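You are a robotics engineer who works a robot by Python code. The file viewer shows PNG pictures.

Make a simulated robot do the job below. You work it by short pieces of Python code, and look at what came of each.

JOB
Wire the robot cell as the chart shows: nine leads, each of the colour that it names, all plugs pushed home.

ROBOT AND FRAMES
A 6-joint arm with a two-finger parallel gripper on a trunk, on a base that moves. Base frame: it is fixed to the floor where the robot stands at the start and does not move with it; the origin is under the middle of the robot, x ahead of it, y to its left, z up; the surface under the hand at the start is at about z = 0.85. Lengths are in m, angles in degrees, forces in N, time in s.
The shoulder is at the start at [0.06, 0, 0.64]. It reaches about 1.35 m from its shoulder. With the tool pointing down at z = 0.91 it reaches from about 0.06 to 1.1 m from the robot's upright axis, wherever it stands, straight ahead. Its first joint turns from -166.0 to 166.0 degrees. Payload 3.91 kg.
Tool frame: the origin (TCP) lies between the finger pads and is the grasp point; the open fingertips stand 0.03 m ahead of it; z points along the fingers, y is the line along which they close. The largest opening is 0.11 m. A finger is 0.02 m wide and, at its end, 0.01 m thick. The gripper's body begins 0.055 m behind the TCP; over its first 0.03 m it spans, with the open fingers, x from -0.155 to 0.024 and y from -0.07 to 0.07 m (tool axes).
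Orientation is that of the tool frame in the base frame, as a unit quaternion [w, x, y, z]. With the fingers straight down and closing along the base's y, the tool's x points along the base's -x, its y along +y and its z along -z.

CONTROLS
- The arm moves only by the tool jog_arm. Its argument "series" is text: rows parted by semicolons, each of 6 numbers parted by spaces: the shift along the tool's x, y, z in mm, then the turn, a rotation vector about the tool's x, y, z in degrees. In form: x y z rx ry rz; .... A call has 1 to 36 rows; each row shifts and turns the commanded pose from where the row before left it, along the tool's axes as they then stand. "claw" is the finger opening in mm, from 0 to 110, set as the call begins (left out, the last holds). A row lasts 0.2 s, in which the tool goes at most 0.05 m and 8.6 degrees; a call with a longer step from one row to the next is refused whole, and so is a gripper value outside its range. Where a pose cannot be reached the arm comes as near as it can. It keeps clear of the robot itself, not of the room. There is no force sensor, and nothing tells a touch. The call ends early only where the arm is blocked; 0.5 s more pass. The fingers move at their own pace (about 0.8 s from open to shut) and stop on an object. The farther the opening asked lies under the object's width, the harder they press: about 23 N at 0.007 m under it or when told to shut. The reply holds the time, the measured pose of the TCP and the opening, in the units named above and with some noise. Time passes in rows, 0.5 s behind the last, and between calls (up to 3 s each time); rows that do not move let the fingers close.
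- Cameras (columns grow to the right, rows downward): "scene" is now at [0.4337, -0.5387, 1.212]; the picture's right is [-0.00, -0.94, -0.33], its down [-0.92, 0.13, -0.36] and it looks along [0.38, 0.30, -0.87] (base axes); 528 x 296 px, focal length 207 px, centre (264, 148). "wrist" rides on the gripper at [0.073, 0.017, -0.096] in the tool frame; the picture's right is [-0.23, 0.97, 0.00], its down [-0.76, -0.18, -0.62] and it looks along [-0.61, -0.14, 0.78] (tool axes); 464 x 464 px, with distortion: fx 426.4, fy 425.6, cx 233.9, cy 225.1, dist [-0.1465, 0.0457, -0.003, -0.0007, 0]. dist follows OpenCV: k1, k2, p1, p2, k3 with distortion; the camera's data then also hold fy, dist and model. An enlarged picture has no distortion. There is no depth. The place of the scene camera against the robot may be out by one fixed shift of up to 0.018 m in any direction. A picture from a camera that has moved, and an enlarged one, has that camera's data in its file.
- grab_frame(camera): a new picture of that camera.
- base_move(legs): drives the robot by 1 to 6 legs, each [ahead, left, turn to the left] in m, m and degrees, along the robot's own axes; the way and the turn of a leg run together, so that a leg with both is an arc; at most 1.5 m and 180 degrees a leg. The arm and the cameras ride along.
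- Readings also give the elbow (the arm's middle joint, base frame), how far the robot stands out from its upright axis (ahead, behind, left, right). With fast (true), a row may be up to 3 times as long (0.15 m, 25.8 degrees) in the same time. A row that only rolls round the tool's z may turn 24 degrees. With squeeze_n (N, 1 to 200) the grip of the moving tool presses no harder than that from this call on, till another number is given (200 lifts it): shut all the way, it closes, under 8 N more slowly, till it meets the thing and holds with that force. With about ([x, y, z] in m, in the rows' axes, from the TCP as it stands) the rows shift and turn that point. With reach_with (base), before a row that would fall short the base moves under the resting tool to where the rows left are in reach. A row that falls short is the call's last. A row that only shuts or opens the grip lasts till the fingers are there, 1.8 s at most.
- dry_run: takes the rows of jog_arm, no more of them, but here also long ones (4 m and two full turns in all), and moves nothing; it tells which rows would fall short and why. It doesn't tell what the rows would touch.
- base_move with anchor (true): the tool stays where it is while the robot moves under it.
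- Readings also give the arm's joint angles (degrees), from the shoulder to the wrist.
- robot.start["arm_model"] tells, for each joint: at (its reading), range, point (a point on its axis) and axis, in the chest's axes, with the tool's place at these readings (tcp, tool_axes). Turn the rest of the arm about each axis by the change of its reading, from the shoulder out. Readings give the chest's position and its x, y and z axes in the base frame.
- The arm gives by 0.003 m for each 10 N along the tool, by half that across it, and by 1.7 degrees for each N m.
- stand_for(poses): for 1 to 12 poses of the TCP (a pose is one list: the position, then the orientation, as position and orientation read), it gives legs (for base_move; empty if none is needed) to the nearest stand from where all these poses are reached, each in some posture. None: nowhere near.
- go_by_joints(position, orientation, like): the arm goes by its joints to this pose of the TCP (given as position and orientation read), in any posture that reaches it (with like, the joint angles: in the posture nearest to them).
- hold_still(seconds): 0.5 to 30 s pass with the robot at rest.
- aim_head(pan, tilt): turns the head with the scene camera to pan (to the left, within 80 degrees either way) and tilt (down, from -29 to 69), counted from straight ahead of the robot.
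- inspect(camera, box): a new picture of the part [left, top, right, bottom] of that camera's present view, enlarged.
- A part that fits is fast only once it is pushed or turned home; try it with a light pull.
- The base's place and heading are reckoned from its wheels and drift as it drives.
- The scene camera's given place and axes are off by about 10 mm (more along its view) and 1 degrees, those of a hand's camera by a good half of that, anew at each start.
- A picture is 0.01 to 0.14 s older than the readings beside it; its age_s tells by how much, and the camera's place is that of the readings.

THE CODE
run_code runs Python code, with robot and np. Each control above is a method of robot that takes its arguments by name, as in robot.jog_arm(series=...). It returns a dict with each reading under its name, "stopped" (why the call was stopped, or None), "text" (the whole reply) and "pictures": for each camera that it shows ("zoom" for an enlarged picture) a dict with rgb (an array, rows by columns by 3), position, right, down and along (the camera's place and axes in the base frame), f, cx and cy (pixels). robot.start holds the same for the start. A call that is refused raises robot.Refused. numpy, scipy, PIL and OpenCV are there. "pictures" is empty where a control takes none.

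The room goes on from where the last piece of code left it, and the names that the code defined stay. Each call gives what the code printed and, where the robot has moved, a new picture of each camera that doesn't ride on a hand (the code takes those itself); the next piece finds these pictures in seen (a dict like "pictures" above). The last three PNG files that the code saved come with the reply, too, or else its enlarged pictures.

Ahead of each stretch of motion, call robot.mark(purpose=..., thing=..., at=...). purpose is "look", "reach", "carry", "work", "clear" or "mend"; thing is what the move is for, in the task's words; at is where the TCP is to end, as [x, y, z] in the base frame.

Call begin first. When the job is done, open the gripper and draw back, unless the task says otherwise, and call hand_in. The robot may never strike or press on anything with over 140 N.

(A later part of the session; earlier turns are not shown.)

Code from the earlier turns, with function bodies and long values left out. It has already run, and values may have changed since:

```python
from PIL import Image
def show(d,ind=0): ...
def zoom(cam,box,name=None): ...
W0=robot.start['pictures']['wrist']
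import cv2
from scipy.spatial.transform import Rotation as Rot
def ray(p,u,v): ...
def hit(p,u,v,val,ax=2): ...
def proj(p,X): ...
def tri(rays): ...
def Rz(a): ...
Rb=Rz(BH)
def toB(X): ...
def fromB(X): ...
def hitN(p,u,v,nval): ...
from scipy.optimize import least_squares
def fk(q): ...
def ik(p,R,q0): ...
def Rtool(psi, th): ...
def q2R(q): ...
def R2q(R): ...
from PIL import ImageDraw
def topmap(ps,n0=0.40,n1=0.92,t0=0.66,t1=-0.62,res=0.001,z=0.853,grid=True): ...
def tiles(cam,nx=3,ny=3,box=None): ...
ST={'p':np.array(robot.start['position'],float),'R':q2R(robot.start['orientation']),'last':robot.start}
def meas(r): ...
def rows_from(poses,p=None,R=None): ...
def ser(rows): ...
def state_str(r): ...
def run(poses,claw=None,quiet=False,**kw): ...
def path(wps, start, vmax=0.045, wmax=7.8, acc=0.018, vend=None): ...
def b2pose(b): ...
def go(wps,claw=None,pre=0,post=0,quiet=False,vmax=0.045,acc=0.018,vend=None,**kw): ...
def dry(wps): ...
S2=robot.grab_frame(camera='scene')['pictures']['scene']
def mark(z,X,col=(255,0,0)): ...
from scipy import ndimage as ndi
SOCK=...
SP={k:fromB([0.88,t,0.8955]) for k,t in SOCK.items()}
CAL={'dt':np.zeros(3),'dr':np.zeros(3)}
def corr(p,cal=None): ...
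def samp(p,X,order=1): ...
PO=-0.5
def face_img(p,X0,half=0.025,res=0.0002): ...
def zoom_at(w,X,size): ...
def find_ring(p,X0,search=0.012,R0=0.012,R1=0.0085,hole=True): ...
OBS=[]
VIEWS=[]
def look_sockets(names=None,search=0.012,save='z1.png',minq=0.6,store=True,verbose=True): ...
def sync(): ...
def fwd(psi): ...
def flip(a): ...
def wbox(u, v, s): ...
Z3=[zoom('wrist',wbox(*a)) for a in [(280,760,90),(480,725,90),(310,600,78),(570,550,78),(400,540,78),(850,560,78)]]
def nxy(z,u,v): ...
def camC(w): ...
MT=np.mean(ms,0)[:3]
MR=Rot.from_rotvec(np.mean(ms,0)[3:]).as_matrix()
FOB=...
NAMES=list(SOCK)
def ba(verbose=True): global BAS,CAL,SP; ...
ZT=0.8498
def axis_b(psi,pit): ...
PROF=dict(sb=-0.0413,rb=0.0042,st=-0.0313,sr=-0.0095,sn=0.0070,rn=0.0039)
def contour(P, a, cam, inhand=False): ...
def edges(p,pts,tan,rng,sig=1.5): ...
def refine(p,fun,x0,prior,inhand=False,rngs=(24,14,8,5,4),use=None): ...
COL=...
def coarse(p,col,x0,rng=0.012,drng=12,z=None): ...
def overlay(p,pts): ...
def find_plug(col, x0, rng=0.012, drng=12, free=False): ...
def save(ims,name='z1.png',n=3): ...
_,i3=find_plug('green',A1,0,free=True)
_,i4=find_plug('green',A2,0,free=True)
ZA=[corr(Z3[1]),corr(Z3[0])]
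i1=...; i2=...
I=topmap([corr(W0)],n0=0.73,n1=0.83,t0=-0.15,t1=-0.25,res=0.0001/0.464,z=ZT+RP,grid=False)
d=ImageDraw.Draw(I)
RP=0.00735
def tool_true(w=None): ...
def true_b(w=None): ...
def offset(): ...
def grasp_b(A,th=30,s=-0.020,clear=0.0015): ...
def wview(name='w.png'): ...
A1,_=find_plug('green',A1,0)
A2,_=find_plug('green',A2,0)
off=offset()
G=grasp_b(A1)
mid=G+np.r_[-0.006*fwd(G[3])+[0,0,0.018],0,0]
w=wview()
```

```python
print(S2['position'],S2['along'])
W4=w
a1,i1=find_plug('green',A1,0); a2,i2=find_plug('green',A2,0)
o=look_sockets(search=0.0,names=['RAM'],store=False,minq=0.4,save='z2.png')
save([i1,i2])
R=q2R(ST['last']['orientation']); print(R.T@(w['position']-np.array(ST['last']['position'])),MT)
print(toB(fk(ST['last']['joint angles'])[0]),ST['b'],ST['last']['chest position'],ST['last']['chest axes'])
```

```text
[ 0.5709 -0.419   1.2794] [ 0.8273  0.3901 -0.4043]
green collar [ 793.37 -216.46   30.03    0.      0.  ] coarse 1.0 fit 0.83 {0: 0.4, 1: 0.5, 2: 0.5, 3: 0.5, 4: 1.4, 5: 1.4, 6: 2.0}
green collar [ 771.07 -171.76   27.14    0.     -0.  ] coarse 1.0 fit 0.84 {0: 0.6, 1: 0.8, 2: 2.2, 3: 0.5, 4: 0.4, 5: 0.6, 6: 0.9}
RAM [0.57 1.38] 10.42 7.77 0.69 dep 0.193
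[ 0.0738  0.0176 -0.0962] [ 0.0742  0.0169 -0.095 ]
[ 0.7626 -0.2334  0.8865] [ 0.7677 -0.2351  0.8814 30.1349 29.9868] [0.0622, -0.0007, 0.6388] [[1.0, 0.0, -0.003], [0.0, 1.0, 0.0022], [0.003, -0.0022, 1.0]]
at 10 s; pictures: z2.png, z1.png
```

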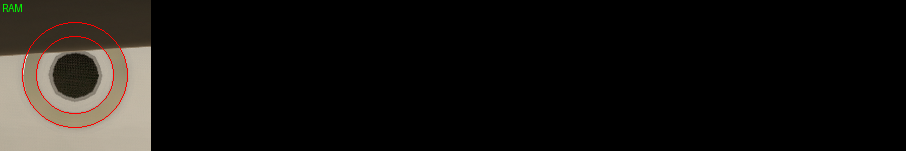

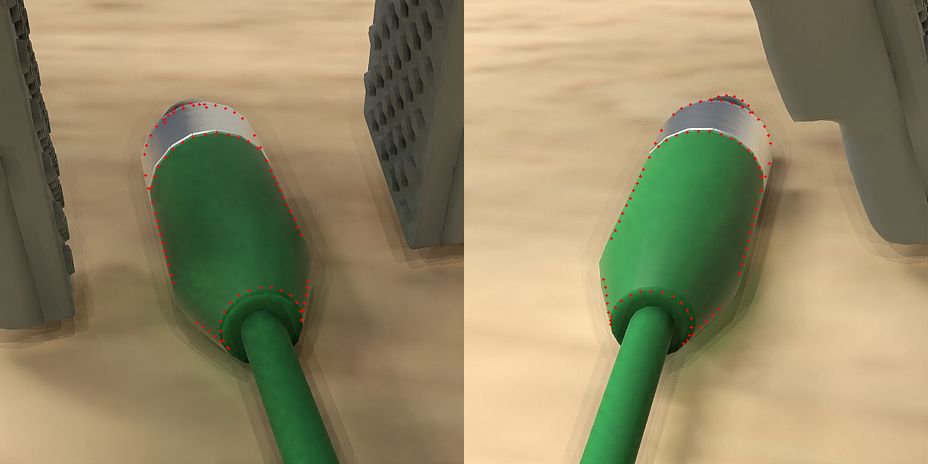

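```python
def face_psi(): return -np.degrees(BAS.x[7]*1e-3)
def grip(w=0):
    r=run([b2pose(ST['b'])],claw=w); return r
def pre_b(k,G,A,d=0.042,lat=0.006,dz=0.0):
    # tool pose that puts the held collar d before socket k
    rel=Rz(-G[3])@(np.array([A[0],A[1],ZT+RP])-G[:3]); ps=face_psi()
    return np.r_[toB(SP[k])+Rz(ps)@(np.array([-d,lat,dz])-rel),ps,G[4]]
off=np.array([-0.002,0.0016,0.0012,-0.2,-0.05])
r=grip(0)
Pre=pre_b('RAM',G,A1); print(Pre)
robot.mark(purpose='carry',thing='green lead, plug for PRESS RAM',at=list(fromB(Pre[:3])))
up=ST['b']+[0,-0.003,0.025,-3,0]
r=go([up,Pre-off],vmax=0.04,acc=0.014,vend=0.008,post=1)
print(offset())
w=wview()
```

```text
t=10.9 B=[ 0.7662 -0.2334  0.8829] psi=30.36 th=29.70 roll=0.37 err(mm)=[-1.5  1.7  1.5] rot=[0.17 0.44 0.23] w=0.0137 q=[47.4, 11.2, 0.0, 99.2, 30.3, 56.1, -70.9] stop=None
[ 0.8012 -0.2927  0.9238 -0.4725 30.    ]
t=13.5 B=[ 0.8012 -0.2927  0.9243] psi=-0.03 th=30.10 roll=-0.08 err(mm)=[-1.9  1.6  1.7] rot=[-0.08 -0.04  0.24] w=0.0137 q=[47.0, 12.3, 0.0, 93.5, 17.2, 47.7, -34.6] stop=None
[0.0008 0.0027 0.0011 0.1629 0.1046]
at 13 s; pictures: scene, w.png
```

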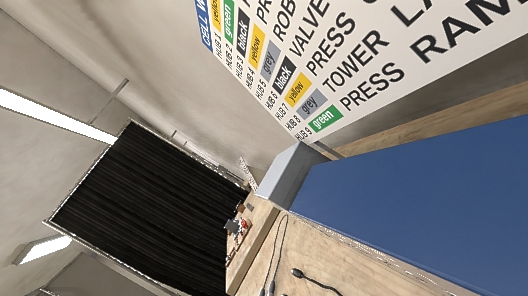

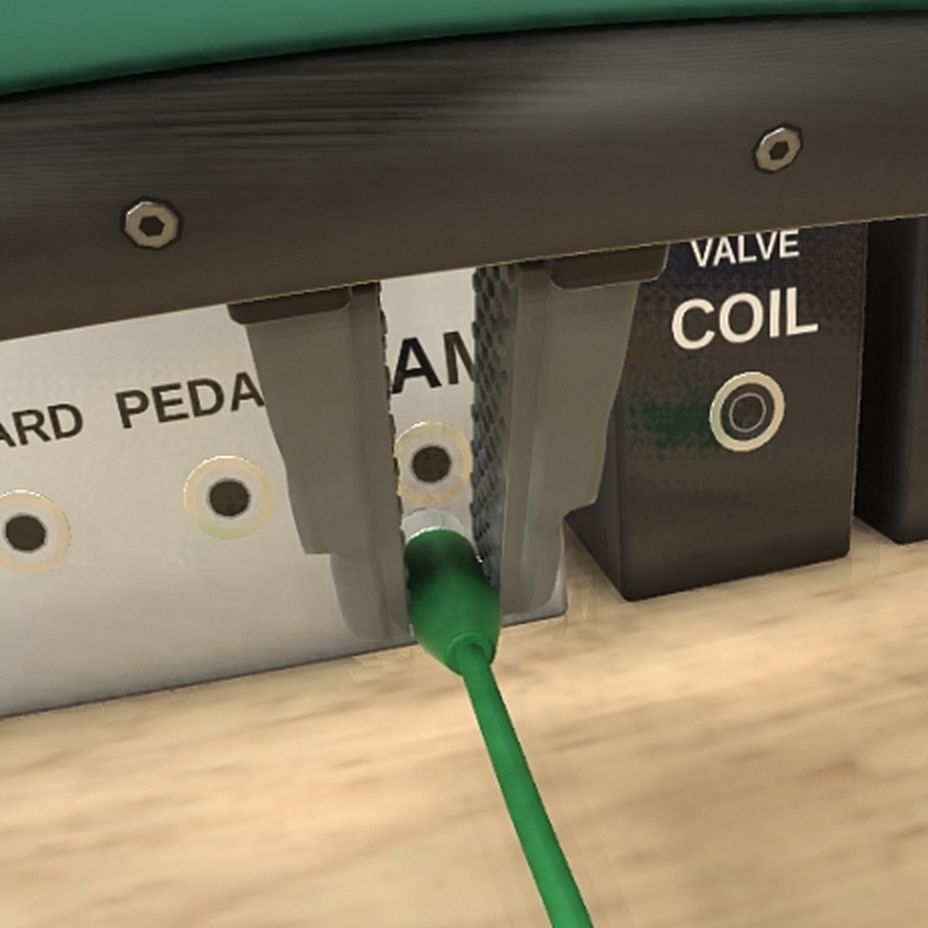

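```python
o=look_sockets(search=0.005,names=['RAM','PEDAL','GUARD','COIL'],minq=0.5,save='z2.png')
def tool_cam(z):
    # the same picture with its camera given in tool axes
    q=dict(z); q['position']=MT.copy(); q['right'],q['down'],q['along']=MR.T; return corr(q)
def held(th=30,x0=None,prior=(1.5,0.6,0.7,1,3)):
    # collar of the held plug in levelled tool axes (forward, left, up; mm), yaw, pitch
    L=Rtool(0,th).T@Rb
    x0=np.array([30,0,-25.4,0,0.] if x0 is None else x0,float)
    fun=lambda y:(L@(y[:3]*1e-3),L@toB(axis_b(y[3],y[4])))
    w=tool_cam(robot.grab_frame(camera='wrist')['pictures']['wrist']); P,a=fun(x0)
    z=tool_cam(zoom_at(w,P-0.02*a,110))
    x,pts,q,rs=refine(z,fun,x0,prior,inhand=True,rngs=(16,10,6,4,3),use=[0,3,4,5])
    print('held',np.round(x,2),round(q,2),rs); return x,overlay(z,pts),z
H,i1,zh=held()
save([i1,flip(zh['rgb'])])
R=q2R(ST['last']['orientation']); print(R.T@(w['position']-np.array(ST['last']['position'])),MT, np.degrees(Rot.from_matrix(MR.T@R.T@camC(w)).as_rotvec()))
```

```text
RAM [0.81 1.4 ] 10.29 7.7 0.86 dep 0.202
PEDAL [0.44 1.5 ] 10.31 7.71 1.01 dep 0.196
COIL [1.55 1.2 ] 10.33 7.68 1.01 dep 0.213
held [ 30.33   0.06 -25.27   0.39   1.52] 0.97 {0: 0.8, 3: 0.4, 4: 0.3, 5: 0.4, 6: 0.0}
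[ 0.0722  0.0181 -0.093 ] [ 0.0742  0.0169 -0.095 ] [-0.0667 -0.0595  0.0357]
at 13 s; pictures: z2.png, z1.png
```

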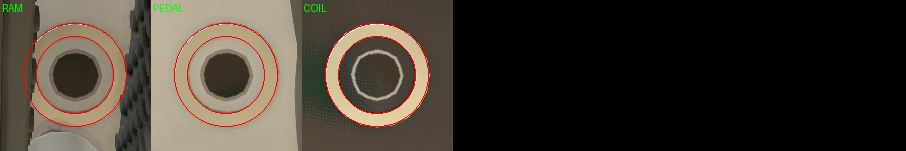

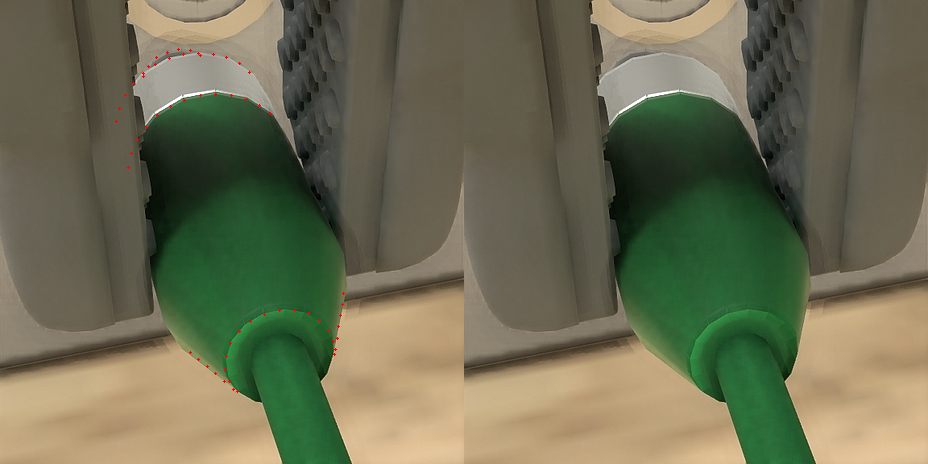

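```python
MT=np.array([0.0735,0.017,-0.0955])
USE_TCP=True
def view_pose(v):
    w,p,q=v; C=camC(w)
    return (np.array(p)+C@MR.T@MT if USE_TCP else np.array(w['position'])),C
def ba(verbose=True,sp=0.0004,sr=0.0005):
    global SP,CAL,BAS
    used=sorted({ob['v'] for ob in OBS}); ix={v:i for i,v in enumerate(used)}; nv=len(used)
    PP,CC=map(np.array,zip(*[view_pose(VIEWS[v]) for v in used]))
    vi=np.array([ix[ob['v']] for ob in OBS]); ki=np.array([NAMES.index(ob['k']) for ob in OBS]); XY=np.array([ob['xy'] for ob in OBS]); SG=np.array([ob.get('sig',0.0003) for ob in OBS])
    hr=np.array([ob['R0'] is not None for ob in OBS]); RD=np.array([(ob['R0'] or 0)/ob['dep'] for ob in OBS])
    def unpack(x):
        dt=x[0:3]*1e-3; dr=x[3:6]*1e-3; n0,yaw,zs,slope,R0=x[6:11]*1e-3; fs=x[11:14]*1e-3; ts=x[14:32]*1e-3; dv=x[32:].reshape(nv,6)*1e-3
        return dt,dr,fromB(np.stack([n0+yaw*ts,ts,zs+slope*ts],1)),R0,fs,ts,dv
    def f(x):
        dt,dr,S,R0,fs,ts,dv=unpack(x); dR=Rot.from_rotvec(dr).as_matrix()
        CV=CC@dR@Rot.from_rotvec(dv[:,3:]).as_matrix(); PV=PP+CC@dt+dv[:,:3]
        c=np.einsum('nij,ni->nj',CV[vi],S[ki]-PV[vi])
        r=list(((c[:,:2]/c[:,2:]-XY)/SG[:,None]).ravel())+list(((RD*c[:,2]-R0)/0.00005)[hr])
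        for s,wd,xy in FOB:
            c=(MR@dR).T@(np.array([fs[0],s*(wd/2+fs[1]),fs[2]])-MT-MR@dt); r+=list((c[:2]/c[2]-xy)/0.0012)
        r+=list(dt/0.005)+list(dr/0.012)+list((fs-[0.0095,0.004,0.0297])/[0.0008,0.002,0.001])+[x[9]/1.0]
        r+=list((ts-np.array([SOCK[k]-0.006 for k in NAMES]))/0.01)+list((dv/[sp,sp,sp,sr,sr,sr]).ravel())
        r+=list(np.diff(ts[9:],2)/0.0001)+list(np.diff(ts[:4],2)/0.0001)+list(np.diff(ts[4:7],2)/0.0001)
        return np.array(r)
    x0=np.r_[BAS.x[:32],np.zeros(nv*6)]
    s=least_squares(f,x0,loss='soft_l1',f_scale=2); BAS=s; sd=np.sqrt(np.diag(np.linalg.inv(s.jac.T@s.jac)))
    dt,dr,S,R0,fs,ts,dv=unpack(s.x); SP=dict(zip(NAMES,S)); CAL={'dt':dt,'dr':dr}
    if verbose:
        print('dt',s.x[:3],sd[:3],'dr mrad',s.x[3:6],sd[3:6]); print('n,yaw,z,slope,R',s.x[6:11],sd[6:11],'seam',s.x[11:14]); print('cost',s.cost,len(s.fun)-len(s.x),np.abs(s.fun).max())
        if verbose>1: print({k:round(float(t),4) for k,t in zip(NAMES,ts)}); print(np.c_[toB(dv[-5:,:3]),dv[-5:,3:]]*1e3)
    return dv
for USE_TCP in (False,True):
    print('USE_TCP',USE_TCP); dv=ba(2)
```

```text
USE_TCP False
dt [-4.0698 -1.4968 -6.3007] [0.3672 0.8837 0.7875] dr mrad [-6.4402  8.5348 -7.0996] [1.2806 1.7601 1.0787]
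n,yaw,z,slope,R [876.5429   6.6375 898.4632   0.5813  10.4312] [1.404  2.2194 1.0436 0.9116 0.0254] seam [ 9.1776  4.3361 29.9229]
cost 10.521557157335046 78 1.5545549223062967
{'POWER': 0.3986, 'STOP': 0.3524, 'START': 0.3062, 'DATA': 0.26, 'GUARD': -0.2026, 'PEDAL': -0.2509, 'RAM': -0.2991, 'COIL': -0.3815, 'LAMP': -0.4668, 'H1': 0.1703, 'H2': 0.1341, 'H3': 0.0979, 'H4': 0.0618, 'H5': 0.0256, 'H6': -0.0106, 'H7': -0.0468, 'H8': -0.083, 'H9': -0.1192}
[[-0.1839  0.2243 -0.0486  0.217   0.3335 -0.2574]
 [ 0.6129  0.1384  0.2731 -0.2859 -0.1585  0.2877]
 [ 0.0473 -0.0641  0.0498 -0.06   -0.0677  0.0107]
 [-0.4259 -0.2501 -0.2745  0.0898 -0.0882 -0.1119]]
USE_TCP True
dt [-3.8135 -1.6055 -6.3825] [0.363  0.8825 0.7871] dr mrad [-6.2303  6.8633 -6.8849] [1.3058 1.7471 1.0642]
n,yaw,z,slope,R [875.896    9.3324 899.4279  -0.264   10.4182] [1.4218 2.2179 1.0549 0.8775 0.0259] seam [ 9.2753  4.3744 30.0371]
cost 11.689426419460059 78 1.7125606099963158
{'POWER': 0.3986, 'STOP': 0.3524, 'START': 0.3062, 'DATA': 0.26, 'GUARD': -0.2032, 'PEDAL': -0.2514, 'RAM': -0.2996, 'COIL': -0.3819, 'LAMP': -0.4672, 'H1': 0.1694, 'H2': 0.1332, 'H3': 0.097, 'H4': 0.0609, 'H5': 0.0247, 'H6': -0.0115, 'H7': -0.0476, 'H8': -0.0838, 'H9': -0.12}
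[[ 0.0432 -0.0103 -0.056   0.0766 -0.0901 -0.184 ]
 [-0.58   -0.2379  0.4908 -0.2199  0.0136  0.3276]
 [-0.0854  0.0757 -0.0949  0.1151  0.0846 -0.008 ]
 [ 0.6512  0.2152 -0.2847  0.022   0.0908 -0.1443]]
at 13 s; pictures: none, as the robot has not moved
```

```python
def view_pose(v):
    w,p,q=v; C=camC(w)
    return 0.5*(np.array(p)+C@MR.T@MT+np.array(w['position'])),C
dv=ba(1,sp=0.0006)
def localize(vid=None):
    vid=len(VIEWS)-1 if vid is None else vid
    P,C=view_pose(VIEWS[vid]); Cc=C@Rot.from_rotvec(CAL['dr']).as_matrix(); ob=[o_ for o_ in OBS if o_['v']==vid]; R0=BAS.x[10]*1e-3
    def f(x):
        r=list(x/1.5)
        for o_ in ob:
            c=Cc.T@(SP[o_['k']]-P-C@CAL['dt']-x*1e-3); r+=list((c[:2]/c[2]-o_['xy'])/0.0005)
            if o_['R0']: r.append((o_['R0']/o_['dep']*c[2]-R0)/0.00005)
        return r
    s=least_squares(f,np.zeros(3),loss='soft_l1'); R=C@MR.T; p=P+s.x*1e-3-R@MT
    print('localize',len(ob),'shift',np.round(toB(s.x),2),'res',round(float(np.abs(s.fun[3:]).max()),1) if ob else None)
    return p,R
def collar_now(H,th=30):
    p,R=localize(); L=Rtool(0,th).T@Rb
    a=toB(R@L@toB(axis_b(H[3],H[4]))); return toB(p+R@L@(H[:3]*1e-3)),np.degrees(np.arctan2(a[1],a[0])),np.degrees(np.arcsin(a[2]))
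def align_b(k,H,d,th=30,fixpitch=0.0):
    c,ps,pit=collar_now(H,th); S=toB(SP[k]); f=fwd(face_psi())
    print('collar-socket mm',np.round(Rz(-face_psi())@(c-S)*1e3,2),'yaw',round(ps-face_psi(),2),'pitch',round(pit,2))
    dps=face_psi()-ps; dth=-pit*fixpitch; b=ST['b'].copy(); b[3]+=dps; b[4]+=dth
    L=Rtool(0,th).T@Rb; h=L@(H[:3]*1e-3)
    b[:3]+=S-d*f-c-toB(Rtool(b[3],b[4])@h-Rtool(ST['b'][3],ST['b'][4])@h)
    return b
H[3]=0; H[4]=0.5
b=align_b('RAM',H,0.015); print(b-ST['b'])
robot.mark(purpose='carry',thing='green lead, plug for PRESS RAM',at=list(fromB(b[:3])))
r=go([b],vmax=0.02,acc=0.008,vend=0.005,post=1)
o=look_sockets(search=0.004,names=['PEDAL','GUARD','COIL'],minq=0.6,save=None)
b=align_b('RAM',H,0.0)
w=corr(robot.grab_frame(camera='wrist')['pictures']['wrist']); z=zoom_at(w,SP['RAM'],100)
save([flip(w['rgb']),flip(z['rgb'])])
```

```text
dt [-3.9166 -1.547  -6.374 ] [0.3965 0.8959 0.8794] dr mrad [-6.3141  7.5157 -6.9718] [1.4515 2.01   1.1211]
n,yaw,z,slope,R [876.2273   8.0586 898.9436   0.1674  10.4251] [1.5788 2.4251 1.1516 0.9018 0.0315] seam [ 9.2402  4.3588 29.9632]
cost 7.727514859799339 78 1.512335364415758
localize 3 shift [ 0.11 -0.05 -0.3 ] res 0.8
collar-socket mm [-40.93   6.76  -0.75] yaw 0.35 pitch 0.65
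[ 0.0259 -0.0068  0.0007 -0.353   0.    ]
t=14.9 B=[ 0.8259 -0.2993  0.9236] psi=-0.72 th=30.08 roll=-0.01 err(mm)=[-3.1  1.8  0.3] rot=[-0.01 -0.03 -0.09] w=0.0137 q=[46.6, 14.7, 0.0, 90.2, 16.5, 48.4, -33.1] stop=None
PEDAL [-1.12 -0.4 ] 10.34 7.74 1.01 dep 0.172
COIL [-0.68 -0.25] 10.41 7.74 1.01 dep 0.19
localize 2 shift [0.47 0.81 0.32] res 1.0
collar-socket mm [-16.12   0.31  -0.54] yaw -0.14 pitch 0.42
at 15 s; pictures: scene, z1.png
```

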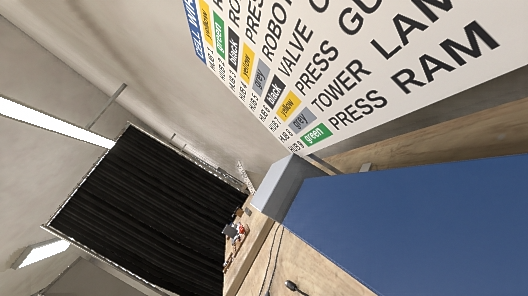

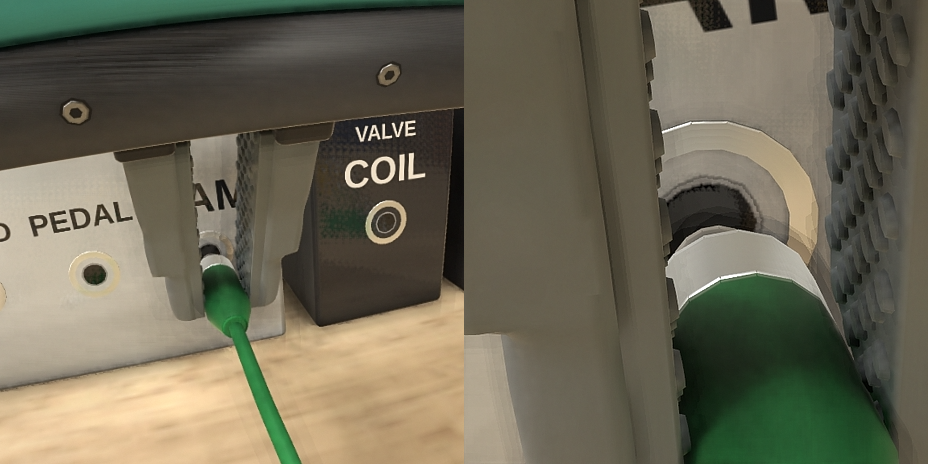

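```python
Bhome=b.copy(); F=np.r_[fwd(face_psi()),0,0]
robot.mark(purpose='work',thing='green lead, plug for PRESS RAM',at=list(fromB(b[:3])))
r=go([Bhome-0.010*F,Bhome+0.002*F],vmax=0.005,acc=0.004,post=1)
def check(k,names,th=30):
    o=look_sockets(search=0.004,names=names,minq=0.6,save=None,verbose=False,store=True)
    Hh,i1,zh=held(th,x0=H,prior=(1.5,0.6,0.3,0.3,0.5))
    b=align_b(k,Hh,0.0,th)
    w=corr(robot.grab_frame(camera='wrist')['pictures']['wrist']); z=zoom_at(w,SP[k],100)
    save([flip(w['rgb']),flip(z['rgb']),i1]); return Hh
Hh=check('RAM',['PEDAL','GUARD','COIL'])
```

```text
t=16.2 B=[ 0.8413 -0.3003  0.926 ] psi=-0.52 th=29.56 roll=0.20 err(mm)=[-5.8  1.3  2.1] rot=[ 0.2   0.49 -0.04] w=0.0137 q=[46.1, 16.3, 0.0, 87.8, 15.8, 49.7, -32.0] stop=None
held [ 32.04  -0.26 -25.69   0.19   2.49] 0.95 {0: 0.7, 3: 0.6, 4: 0.2, 5: 0.3, 6: 0.0}
localize 2 shift [ 1.53  0.91 -0.53] res 0.9
collar-socket mm [ 0.92 -0.25  0.38] yaw 0.11 pitch 1.92
at 16 s; pictures: scene, z1.png
```

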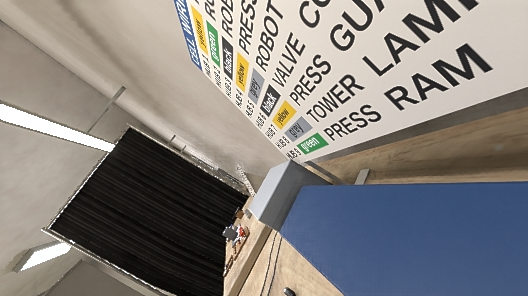

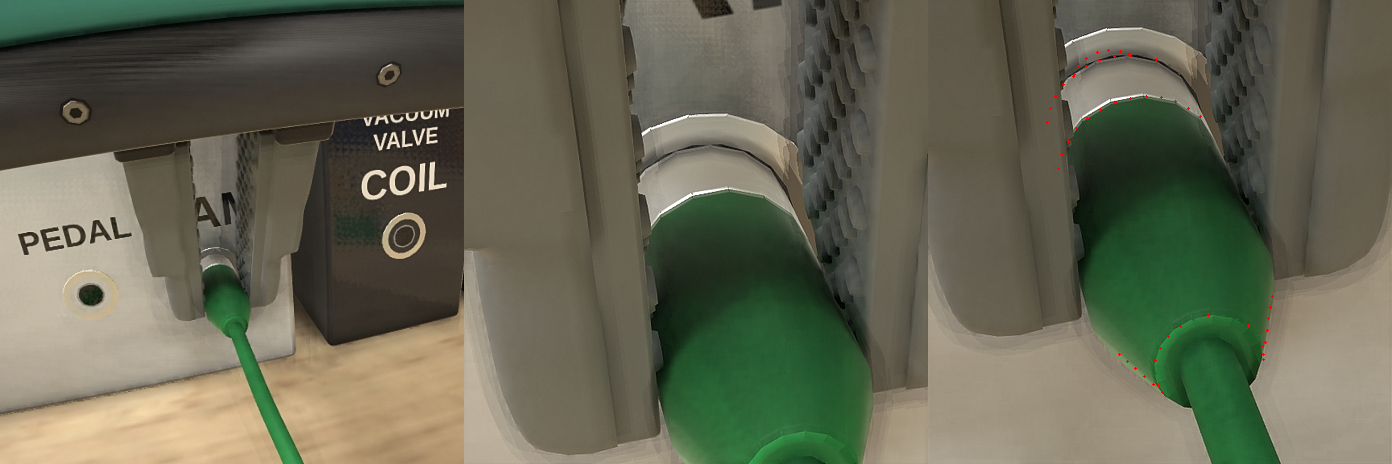

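```python
zp=zoom_at(corr(robot.grab_frame(camera='wrist')['pictures']['wrist']),SP['RAM'],78)
r=go([Bhome-0.003*F],vmax=0.003,acc=0.004,post=1)
Hh=check('RAM',['PEDAL','GUARD','COIL'])
zq=zoom_at(corr(robot.grab_frame(camera='wrist')['pictures']['wrist']),SP['RAM'],78)
save([flip(zp['rgb']),flip(zq['rgb'])],'z2.png')
```

```text
t=17.3 B=[ 0.8411 -0.3002  0.9257] psi=-0.58 th=29.96 roll=0.05 err(mm)=[-1.1  1.4  1.8] rot=[ 0.05  0.09 -0.1 ] w=0.0137 q=[46.2, 16.0, 0.0, 88.2, 16.1, 49.0, -32.3] stop=None
held [ 32.43  -0.2  -26.01   0.36   2.38] 0.93 {0: 0.7, 3: 0.5, 4: 0.4, 5: 0.4, 6: 0.0}
localize 2 shift [ 1.35  0.82 -0.35] res 1.5
collar-socket mm [ 1.33 -0.15  0.02] yaw 0.28 pitch 2.35
at 18 s; pictures: scene, z1.png, z2.png
```

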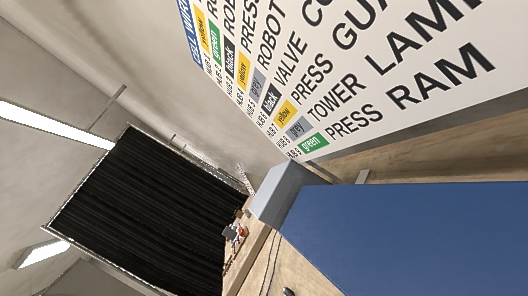

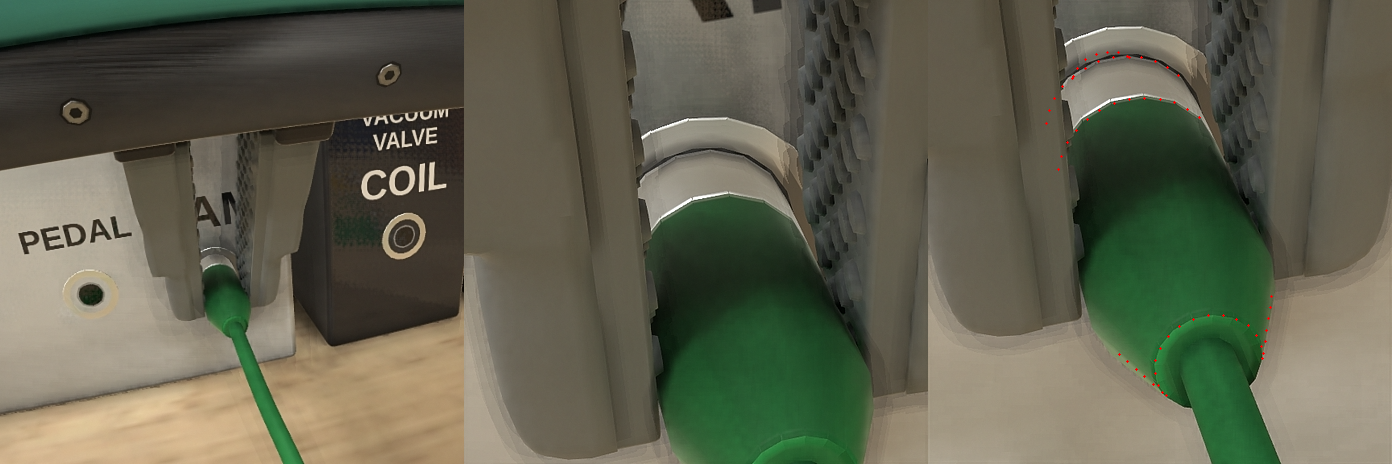

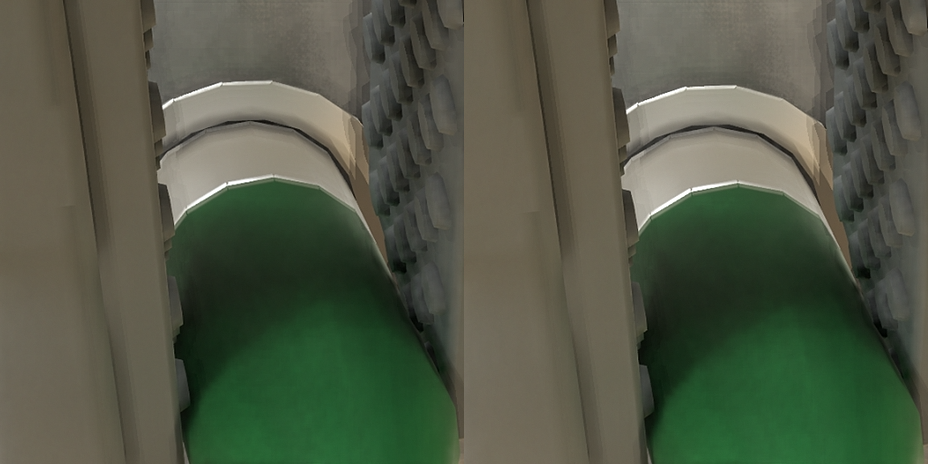

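```python
r=go([Bhome-0.0045*F],vmax=0.003,acc=0.004,post=0)
zq2=zoom_at(corr(robot.grab_frame(camera='wrist')['pictures']['wrist']),SP['RAM'],78)
save([flip(zp['rgb']),flip(zq['rgb']),flip(zq2['rgb'])],'z2.png')
```

```text
t=18.3 B=[ 0.8413 -0.2994  0.9252] psi=-0.50 th=30.45 roll=-0.00 err(mm)=[0.6 2.2 1.3] rot=[-0.   -0.4  -0.02] w=0.0137 q=[46.2, 15.8, 0.0, 88.6, 16.5, 48.5, -32.8] stop=None
at 18 s; pictures: scene, z2.png
```

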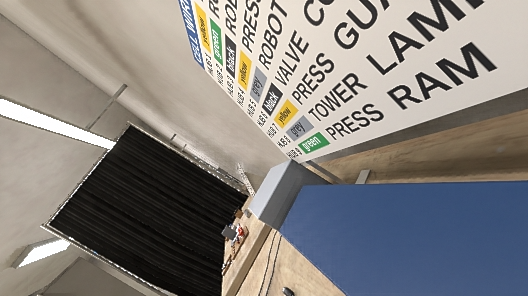

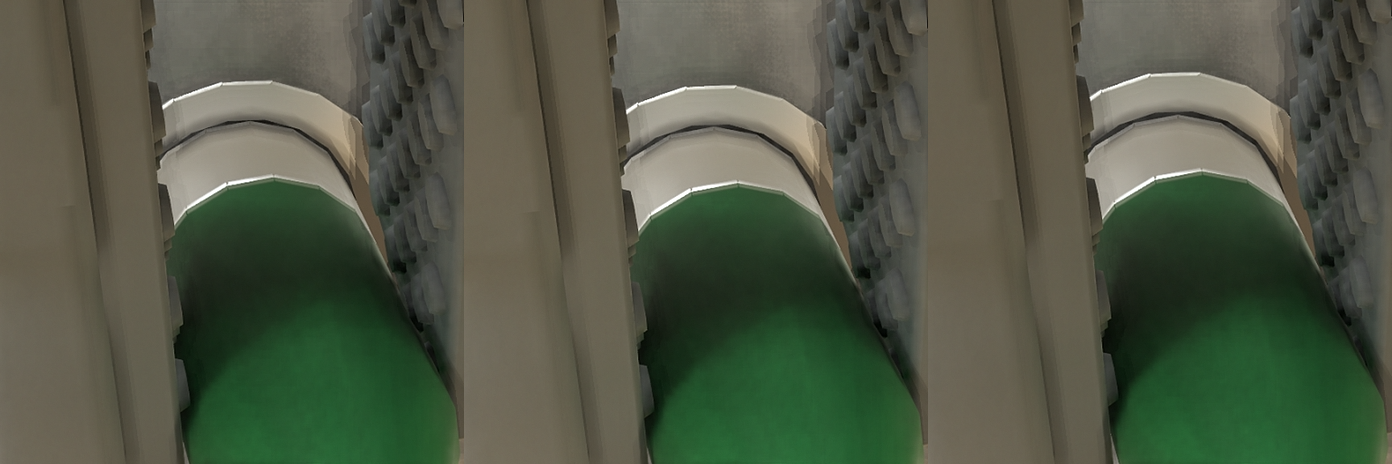

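```python
OFF=np.array([-0.002,0.0016,0.0012,-0.1,0.0])
def pregrasp_b(A,th=30,back=0.04,up=0.055):
    G=grasp_b(A,th); return G+np.r_[-back*fwd(A[2])+[0,0,up],0,0]
def release(thing,w=25):
    b=ST['b']+[-0.014,0,0.030,0,0]
    robot.mark(purpose='clear',thing=thing,at=list(fromB(b[:3])))
    run([b2pose(ST['b'])],claw=w,quiet=True); return b
up=release('green lead, plug in PRESS RAM')
P=pregrasp_b(A2)
robot.mark(purpose='reach',thing='green lead, plug for HUB 9',at=list(fromB(P[:3])))
r=go([up,P-OFF],vmax=0.04,acc=0.014,vend=0.01,post=1)
w=wview()
o=look_sockets(search=0.004,save='z2.png',minq=0.8)
A2n,i1=find_plug('green',A2); save([i1])
```

```text
t=21.6 B=[ 0.7073 -0.2086  0.939 ] psi=28.59 th=29.97 roll=-0.01 err(mm)=[-1.8  1.1  2.9] rot=[-0.03  0.02  0.18] w=0.0246 q=[47.5, 3.8, 0.0, 102.7, 28.7, 58.4, -67.0] stop=None
GUARD [ 3.18 -2.  ] 11.69 8.42 0.21 dep 0.29
PEDAL [ 0.21 -0.64] 10.41 7.8 1.01 dep 0.274
H5 [ 1.14 -0.43] 10.48 7.73 1.01 dep 0.364
H6 [ 0.98 -0.47] 10.47 7.73 1.01 dep 0.352
H7 [ 0.86 -0.51] 10.43 7.73 0.61 dep 0.34
H8 [ 1.54 -4.73] 12.23 8.51 0.23 dep 0.328
H9 [ 0.59 -0.54] 10.46 7.74 0.96 dep 0.317
green collar [ 772.84 -178.39   24.76    0.      0.  ] coarse 0.96 fit 0.9 {0: 0.9, 1: 0.4, 2: 0.3, 3: 0.5, 4: 0.5, 5: 0.5, 6: 2.0}
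at 22 s; pictures: scene, w.png, z2.png, z1.png
```

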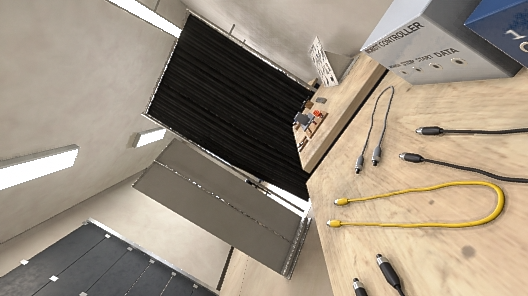

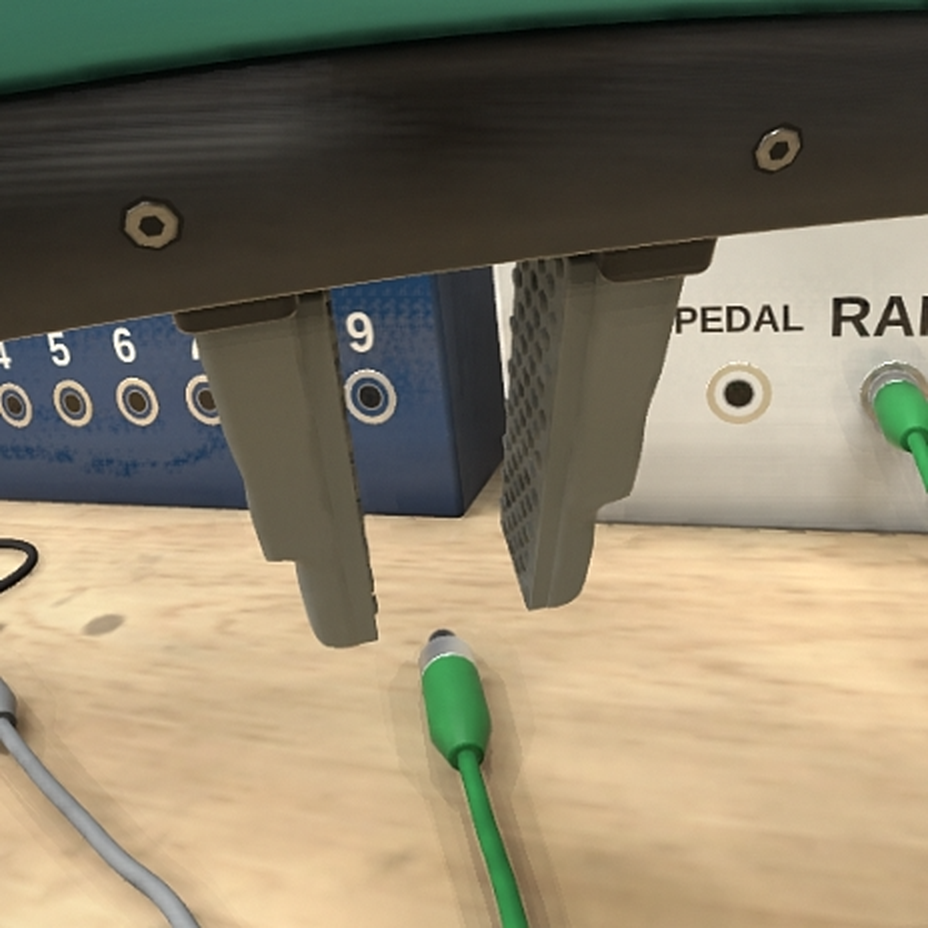

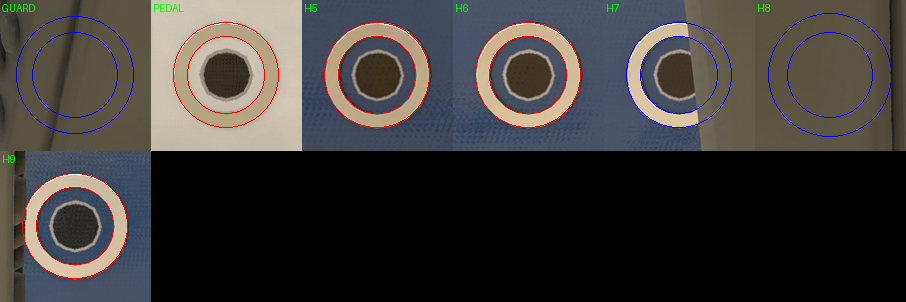

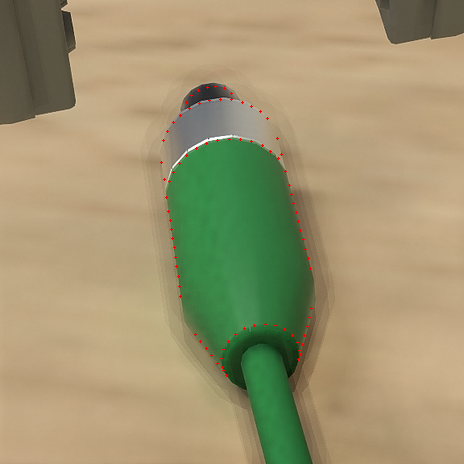

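```python
def recal(v=1):
    global ZT
    ba(v,sp=0.0006); ZT=BAS.x[8]*1e-3-0.0489
recal(2)
_corr0=corr
def corr(p,cal=None):
    q=dict(p)
    if np.linalg.norm(np.array(p['position'])-MT)>1e-6:
        q['position']=0.5*(np.array(p['position'])+np.array(ST['last']['position'])+camC(p)@MR.T@MT)
    return _corr0(q,cal)
def tool_true(w=None):
    w=w or robot.grab_frame(camera='wrist')['pictures']['wrist']
    R=camC(w)@MR.T; return 0.5*(np.array(w['position'])-R@MT+np.array(ST['last']['position'])),R
def pick(A,thing,th=30,claw=34,s=-0.020):
    global G,OFF
    OFF=offset(); G=grasp_b(A,th,s); G[3]=ST['b'][3]+(G[3]-ST['b'][3]+180)%360-180
    robot.mark(purpose='reach',thing=thing,at=list(fromB(G[:3])))
    mid=G+np.r_[-0.006*fwd(G[3])+[0,0,0.018],0,0]
    r=go([mid-OFF,G-OFF],claw=claw,vmax=0.03,acc=0.012,vend=0.005,quiet=True)
    e=true_b()-G; print('off',OFF,'true-goal',np.round(e*[1e3,1e3,1e3,1,1],2),r['stopped'])
    return e
def carry(k,thing,vias,th=30,d=0.042,lat=0.006,vmax=0.04):
    ps=face_psi(); rel=grasp_b([0,0,0],th); rel=-rel[:3]+[0,0,ZT+RP]
    Pre=np.r_[toB(SP[k])+Rz(ps)@(np.array([-d,lat,0])-rel),ps,th]
    robot.mark(purpose='carry',thing=thing,at=list(fromB(Pre[:3])))
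    return go(list(vias)+[Pre-OFF0],vmax=vmax,acc=0.014,vend=0.008,post=1)
OFF0=np.array([-0.002,0.0016,0.0015,0,0])
def near(k,n=6): 
    return [m for m in sorted(SP,key=lambda m:np.linalg.norm(SP[m]-SP[k])) if m not in FULL][:n]
FULL={'RAM'}
def measure(k,th=30,minq=0.7):
    global H,Bhome
    o=look_sockets(search=0.005,names=near(k),minq=minq,save='z2.png')
    x0=np.r_[(-grasp_b([0,0,0],th)[:3]+[0,0,ZT+RP])*1e3,0,0]
    H,i1,zh=held(th,x0=x0+[0,0,-0.3,0,1.5]); H[3]*=0.5; H[4]-=1.2
    Bhome=align_b(k,H,0.0,th)
    w=robot.grab_frame(camera='wrist')['pictures']['wrist']; save([flip(w['rgb']),i1])
A2n,i1=find_plug('green',A2n,0)
TH='green lead, plug for HUB 9'
e=pick(A2n,TH)
assert np.abs(e[:3]).max()<0.003
r=grip(0)
r=carry('H9',TH,[ST['b']+[0.003,0.004,0.025,-3,0]])
measure('H9')
```

```text
dt [-3.9096 -1.3326 -6.94  ] [0.3663 0.8648 0.8115] dr mrad [-4.7676  7.0181 -6.8333] [1.0059 1.7509 1.0547]
n,yaw,z,slope,R [874.4715   7.966  899.4044   0.1028  10.3971] [1.3736 2.1452 1.0298 0.8714 0.0261] seam [ 9.5184  4.4224 29.697 ]
cost 18.532413651856853 108 1.4623797189783452
{'POWER': 0.3986, 'STOP': 0.3524, 'START': 0.3062, 'DATA': 0.26, 'GUARD': -0.2036, 'PEDAL': -0.2517, 'RAM': -0.2999, 'COIL': -0.382, 'LAMP': -0.4673, 'H1': 0.1681, 'H2': 0.132, 'H3': 0.0959, 'H4': 0.0599, 'H5': 0.0238, 'H6': -0.0123, 'H7': -0.0483, 'H8': -0.0844, 'H9': -0.1205}
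[[-0.5996 -0.5364 -0.0925 -0.0153 -0.0983 -0.2782]
 [-0.3326  0.2932  0.4943  0.0019  0.0387  0.2331]
 [ 0.6657  0.3881 -0.3899 -0.0453  0.1477 -0.7312]
 [ 0.5176  0.2941 -0.1964  0.0726  0.032   0.5766]
 [ 0.5528 -0.4195 -0.3606  0.1022 -0.2632 -0.1747]]
green collar [ 772.62 -178.37   24.73    0.      0.  ] coarse 1.0 fit 0.92 {0: 0.5, 1: 0.0, 2: 0.1, 3: 0.0, 4: 0.5, 5: 0.7, 6: 2.0}
off [-0.0015  0.0011  0.0019 -0.0141 -0.0621] true-goal [-0.77 -0.33  1.39  0.05 -0.12] None
t=23.9 B=[ 0.7447 -0.1912  0.8845] psi=24.87 th=29.81 roll=0.28 err(mm)=[-2.4  0.7  3.4] rot=[0.14 0.35 0.12] w=0.0134 q=[44.2, 7.1, 0.0, 104.4, 28.5, 51.1, -62.7] stop=None
t=26.0 B=[ 0.8013 -0.113   0.9252] psi=-0.14 th=29.73 roll=-0.11 err(mm)=[-2.5  2.5  2.2] rot=[-0.11  0.27  0.32] w=0.0134 q=[32.9, 6.9, 0.0, 100.3, 8.3, 43.7, -16.3] stop=None
H9 [0.99 0.78] 10.4 7.71 0.83 dep 0.205
H8 [0.86 0.71] 10.39 7.7 0.61 dep 0.2
H7 [0.76 0.66] 10.39 7.69 1.01 dep 0.195
GUARD [1.16 0.81] 10.36 7.74 1.01 dep 0.216
held [ 32.24   0.1  -26.94   1.1    2.44] 0.93 {0: 0.6, 3: 0.5, 4: 0.2, 5: 0.3, 6: 0.0}
localize 3 shift [-0.47 -0.9  -0.57] res 0.8
collar-socket mm [-39.99   5.87  -2.23] yaw 0.94 pitch 1.03
at 26 s; pictures: scene, z2.png, z1.png
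```

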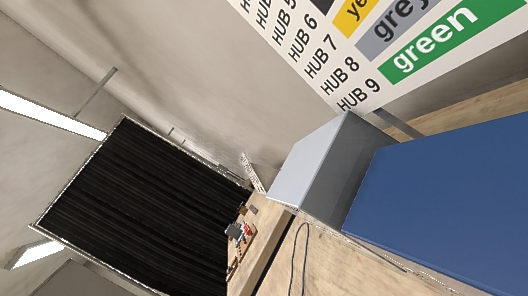

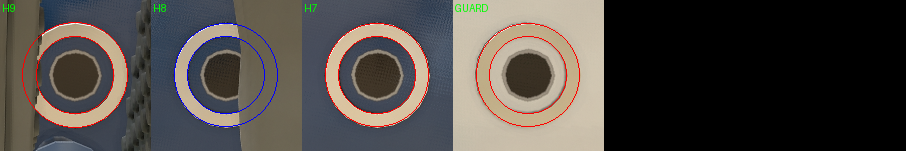

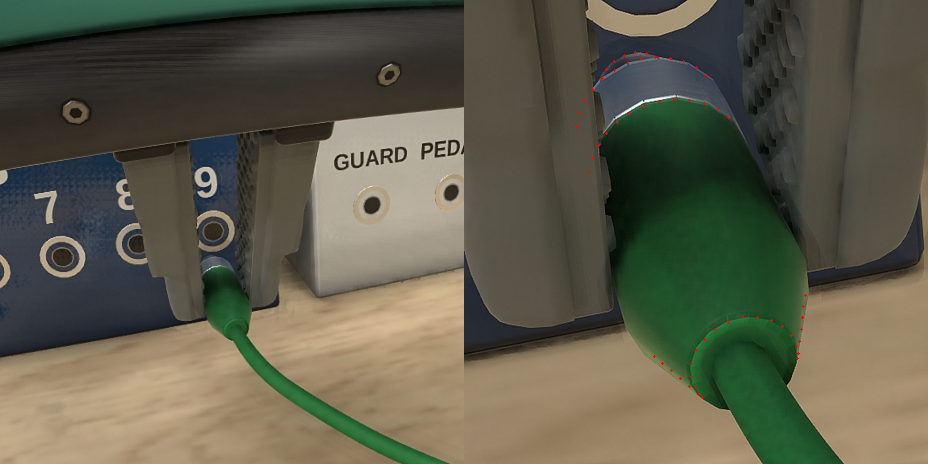

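```python
def errB(): return toB(meas(ST['last'])[0]-ST['p'])*1e3
def push(k,thing,over=0.0025):
    global F
    F=np.r_[fwd(face_psi()),0,0]; B=Bhome+[0,0,0.0004,0,0]
    robot.mark(purpose='work',thing=thing,at=list(fromB(B[:3])))
    bs=path([B-0.022*F,B-0.014*F],ST['b'],vmax=0.012,acc=0.008,vend=1.0)
    bs+=[B+d*F for d in (-0.009,-0.005,-0.0015,over-0.001,over,over)]
    e0=errB(); r=run([b2pose(b) for b in bs]); ST['b']=bs[-1]
    print('give mm',np.round(errB()-e0,1)); return errB()[0]-e0[0]
def sock_zoom(k):
    return flip(zoom_at(corr(robot.grab_frame(camera='wrist')['pictures']['wrist']),SP[k],90)['rgb'])
def pull(k,d=0.0022):
    # ease off, then draw back d past the slack point
    z0=sock_zoom(k); n0=toB(meas(ST['last'])[0])[0]; back=max(0,-(errB()[0]+2.0))*1e-3+d
    r=go([ST['b']-back*F],vmax=0.003,acc=0.004,post=0)
    dn=(toB(meas(ST['last'])[0])[0]-n0)*1e3; print('pulled',round(back*1e3,1),'TCP moved',round(dn,1))
    save([z0,sock_zoom(k),flip(robot.grab_frame(camera='wrist')['pictures']['wrist']['rgb'])],'z3.png'); return dn
g=push('H9',TH)
if -6<g<-1.5: pull('H9')
else: save([sock_zoom('H9')],'z3.png')
```

```text
t=28.1 B=[ 0.8423 -0.1196  0.9284] psi=-1.69 th=29.57 roll=-0.10 err(mm)=[-4.   1.7  2.7] rot=[-0.09  0.44 -0.3 ] w=0.0134 q=[32.4, 10.7, 0.0, 95.2, 6.8, 44.9, -13.4] stop=None
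give mm [-1.5 -0.9  0.6]
at 28 s; pictures: scene, z3.png
```

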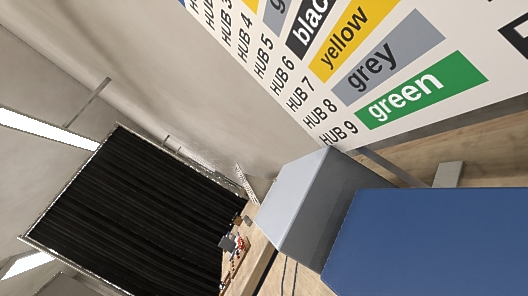

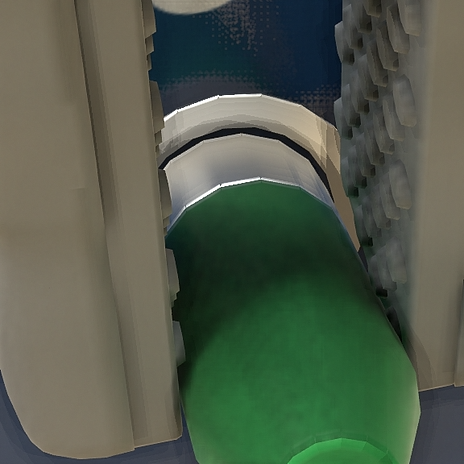

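```python
r=go([ST['b']+0.0025*F],vmax=0.003,acc=0.004,post=1)
print(errB())
if errB()[0]<-4.8: pull('H9')
else: save([sock_zoom('H9')],'z3.png')
```

```text
t=29.2 B=[ 0.8425 -0.1188  0.9275] psi=-1.40 th=29.40 roll=0.04 err(mm)=[-6.3  2.5  1.8] rot=[ 0.05  0.6  -0.01] w=0.0134 q=[32.4, 10.9, 0.0, 94.9, 6.7, 45.2, -13.3] stop=None
[-6.2781  2.5092  1.8474]
t=30.3 B=[ 0.8421 -0.1188  0.927 ] psi=-1.57 th=30.25 roll=0.01 err(mm)=[-0.2  2.4  1.3] rot=[ 0.   -0.25 -0.18] w=0.0134 q=[32.5, 10.5, 0.0, 95.6, 7.2, 44.0, -13.7] stop=None
pulled 6.5 TCP moved -0.4
at 30 s; pictures: scene, z3.png
```

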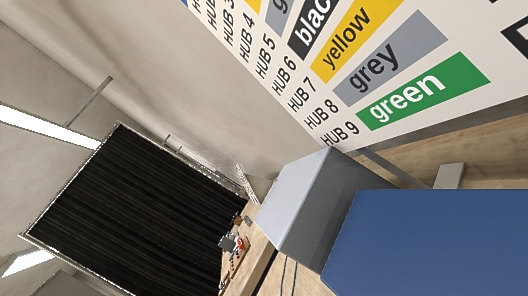

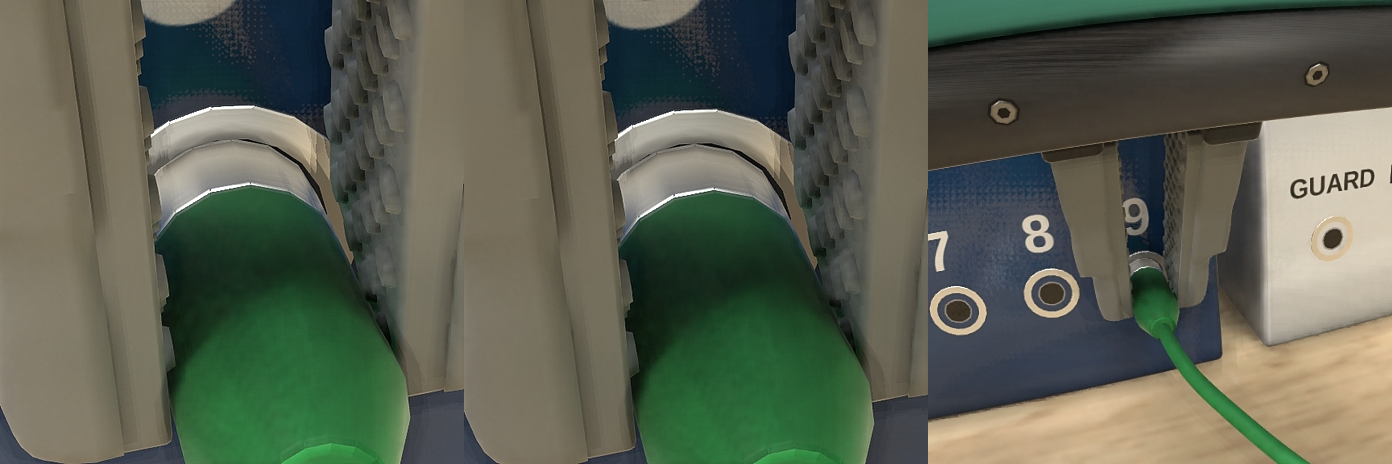

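```python
FULL.add('H9')
def pick(A,thing,th=30,claw=34,s=-0.020):
    global G,OFF
    OFF=offset()+[0,0,0.0010,0,0]; G=grasp_b(A,th,s); G[3]=ST['b'][3]+(G[3]-ST['b'][3]+180)%360-180
    robot.mark(purpose='reach',thing=thing,at=list(fromB(G[:3])))
    mid=G+np.r_[-0.006*fwd(G[3])+[0,0,0.018],0,0]
    r=go([mid-OFF,G-OFF],claw=claw,vmax=0.03,acc=0.012,vend=0.005,quiet=True)
    e=true_b()-G; print('off',OFF,'true-goal',np.round(e*[1e3,1e3,1e3,1,1],2),r['stopped'])
    return e
def joints_along(wps):
    q=np.array(ST['last']['joint angles'],float); Q=[]
    for b in path(wps,ST['b']):
        q,e=ik(*b2pose(b),q); Q.append(q)
    Q=np.array(Q); print('rows',len(Q),'qmin',np.round(Q.min(0)),'qmax',np.round(Q.max(0)),'max step',np.round(np.abs(np.diff(Q,axis=0)).max(0)))
BU1=np.array([0.778,0.291,97]); TH='black lead, plug for HUB 3'
P=pregrasp_b(BU1)
up=release('green lead, plug in HUB 9')
wp=[up,[0.765,0.02,0.965,35,30],P-OFF0]; joints_along(wp)
robot.mark(purpose='reach',thing=TH,at=list(fromB(P[:3])))
r=go(wp,vmax=0.045,acc=0.016,vend=0.01,post=1)
w=wview()
BU1,i1=find_plug('black',BU1,0.014); BU2,i2=find_plug('black',[0.727,0.282,97],0.014); save([i1,i2])
```

```text
rows 16 qmin [ 14.   4.   0.  87.   7.  45. -97.] qmax [ 33.  16.   0. 100.  31.  78. -14.] max step [2. 3. 0. 3. 4. 3. 8.]
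t=34.9 B=[0.7848 0.2221 0.9396] psi=96.99 th=30.00 roll=-0.20 err(mm)=[-3.7  1.9  3.1] rot=[ 0.02 -0.2  -0.01] w=0.0246 q=[13.4, 15.2, 0.0, 88.0, 30.9, 77.9, -96.4] stop=None
black collar [775.52 290.55 100.96   0.     0.  ] coarse 0.97 fit 0.86 {0: 1.0, 1: 0.0, 2: 0.3, 3: 0.5, 4: 0.5, 5: 0.5, 6: 2.0}
black collar [724.78 280.67 100.96   0.     0.  ] coarse 0.87 fit 0.84 {0: 1.0, 1: 0.4, 2: 0.1, 3: 0.5, 4: 0.5, 5: 0.5, 6: 2.0}
at 35 s; pictures: scene, w.png, z1.png
```

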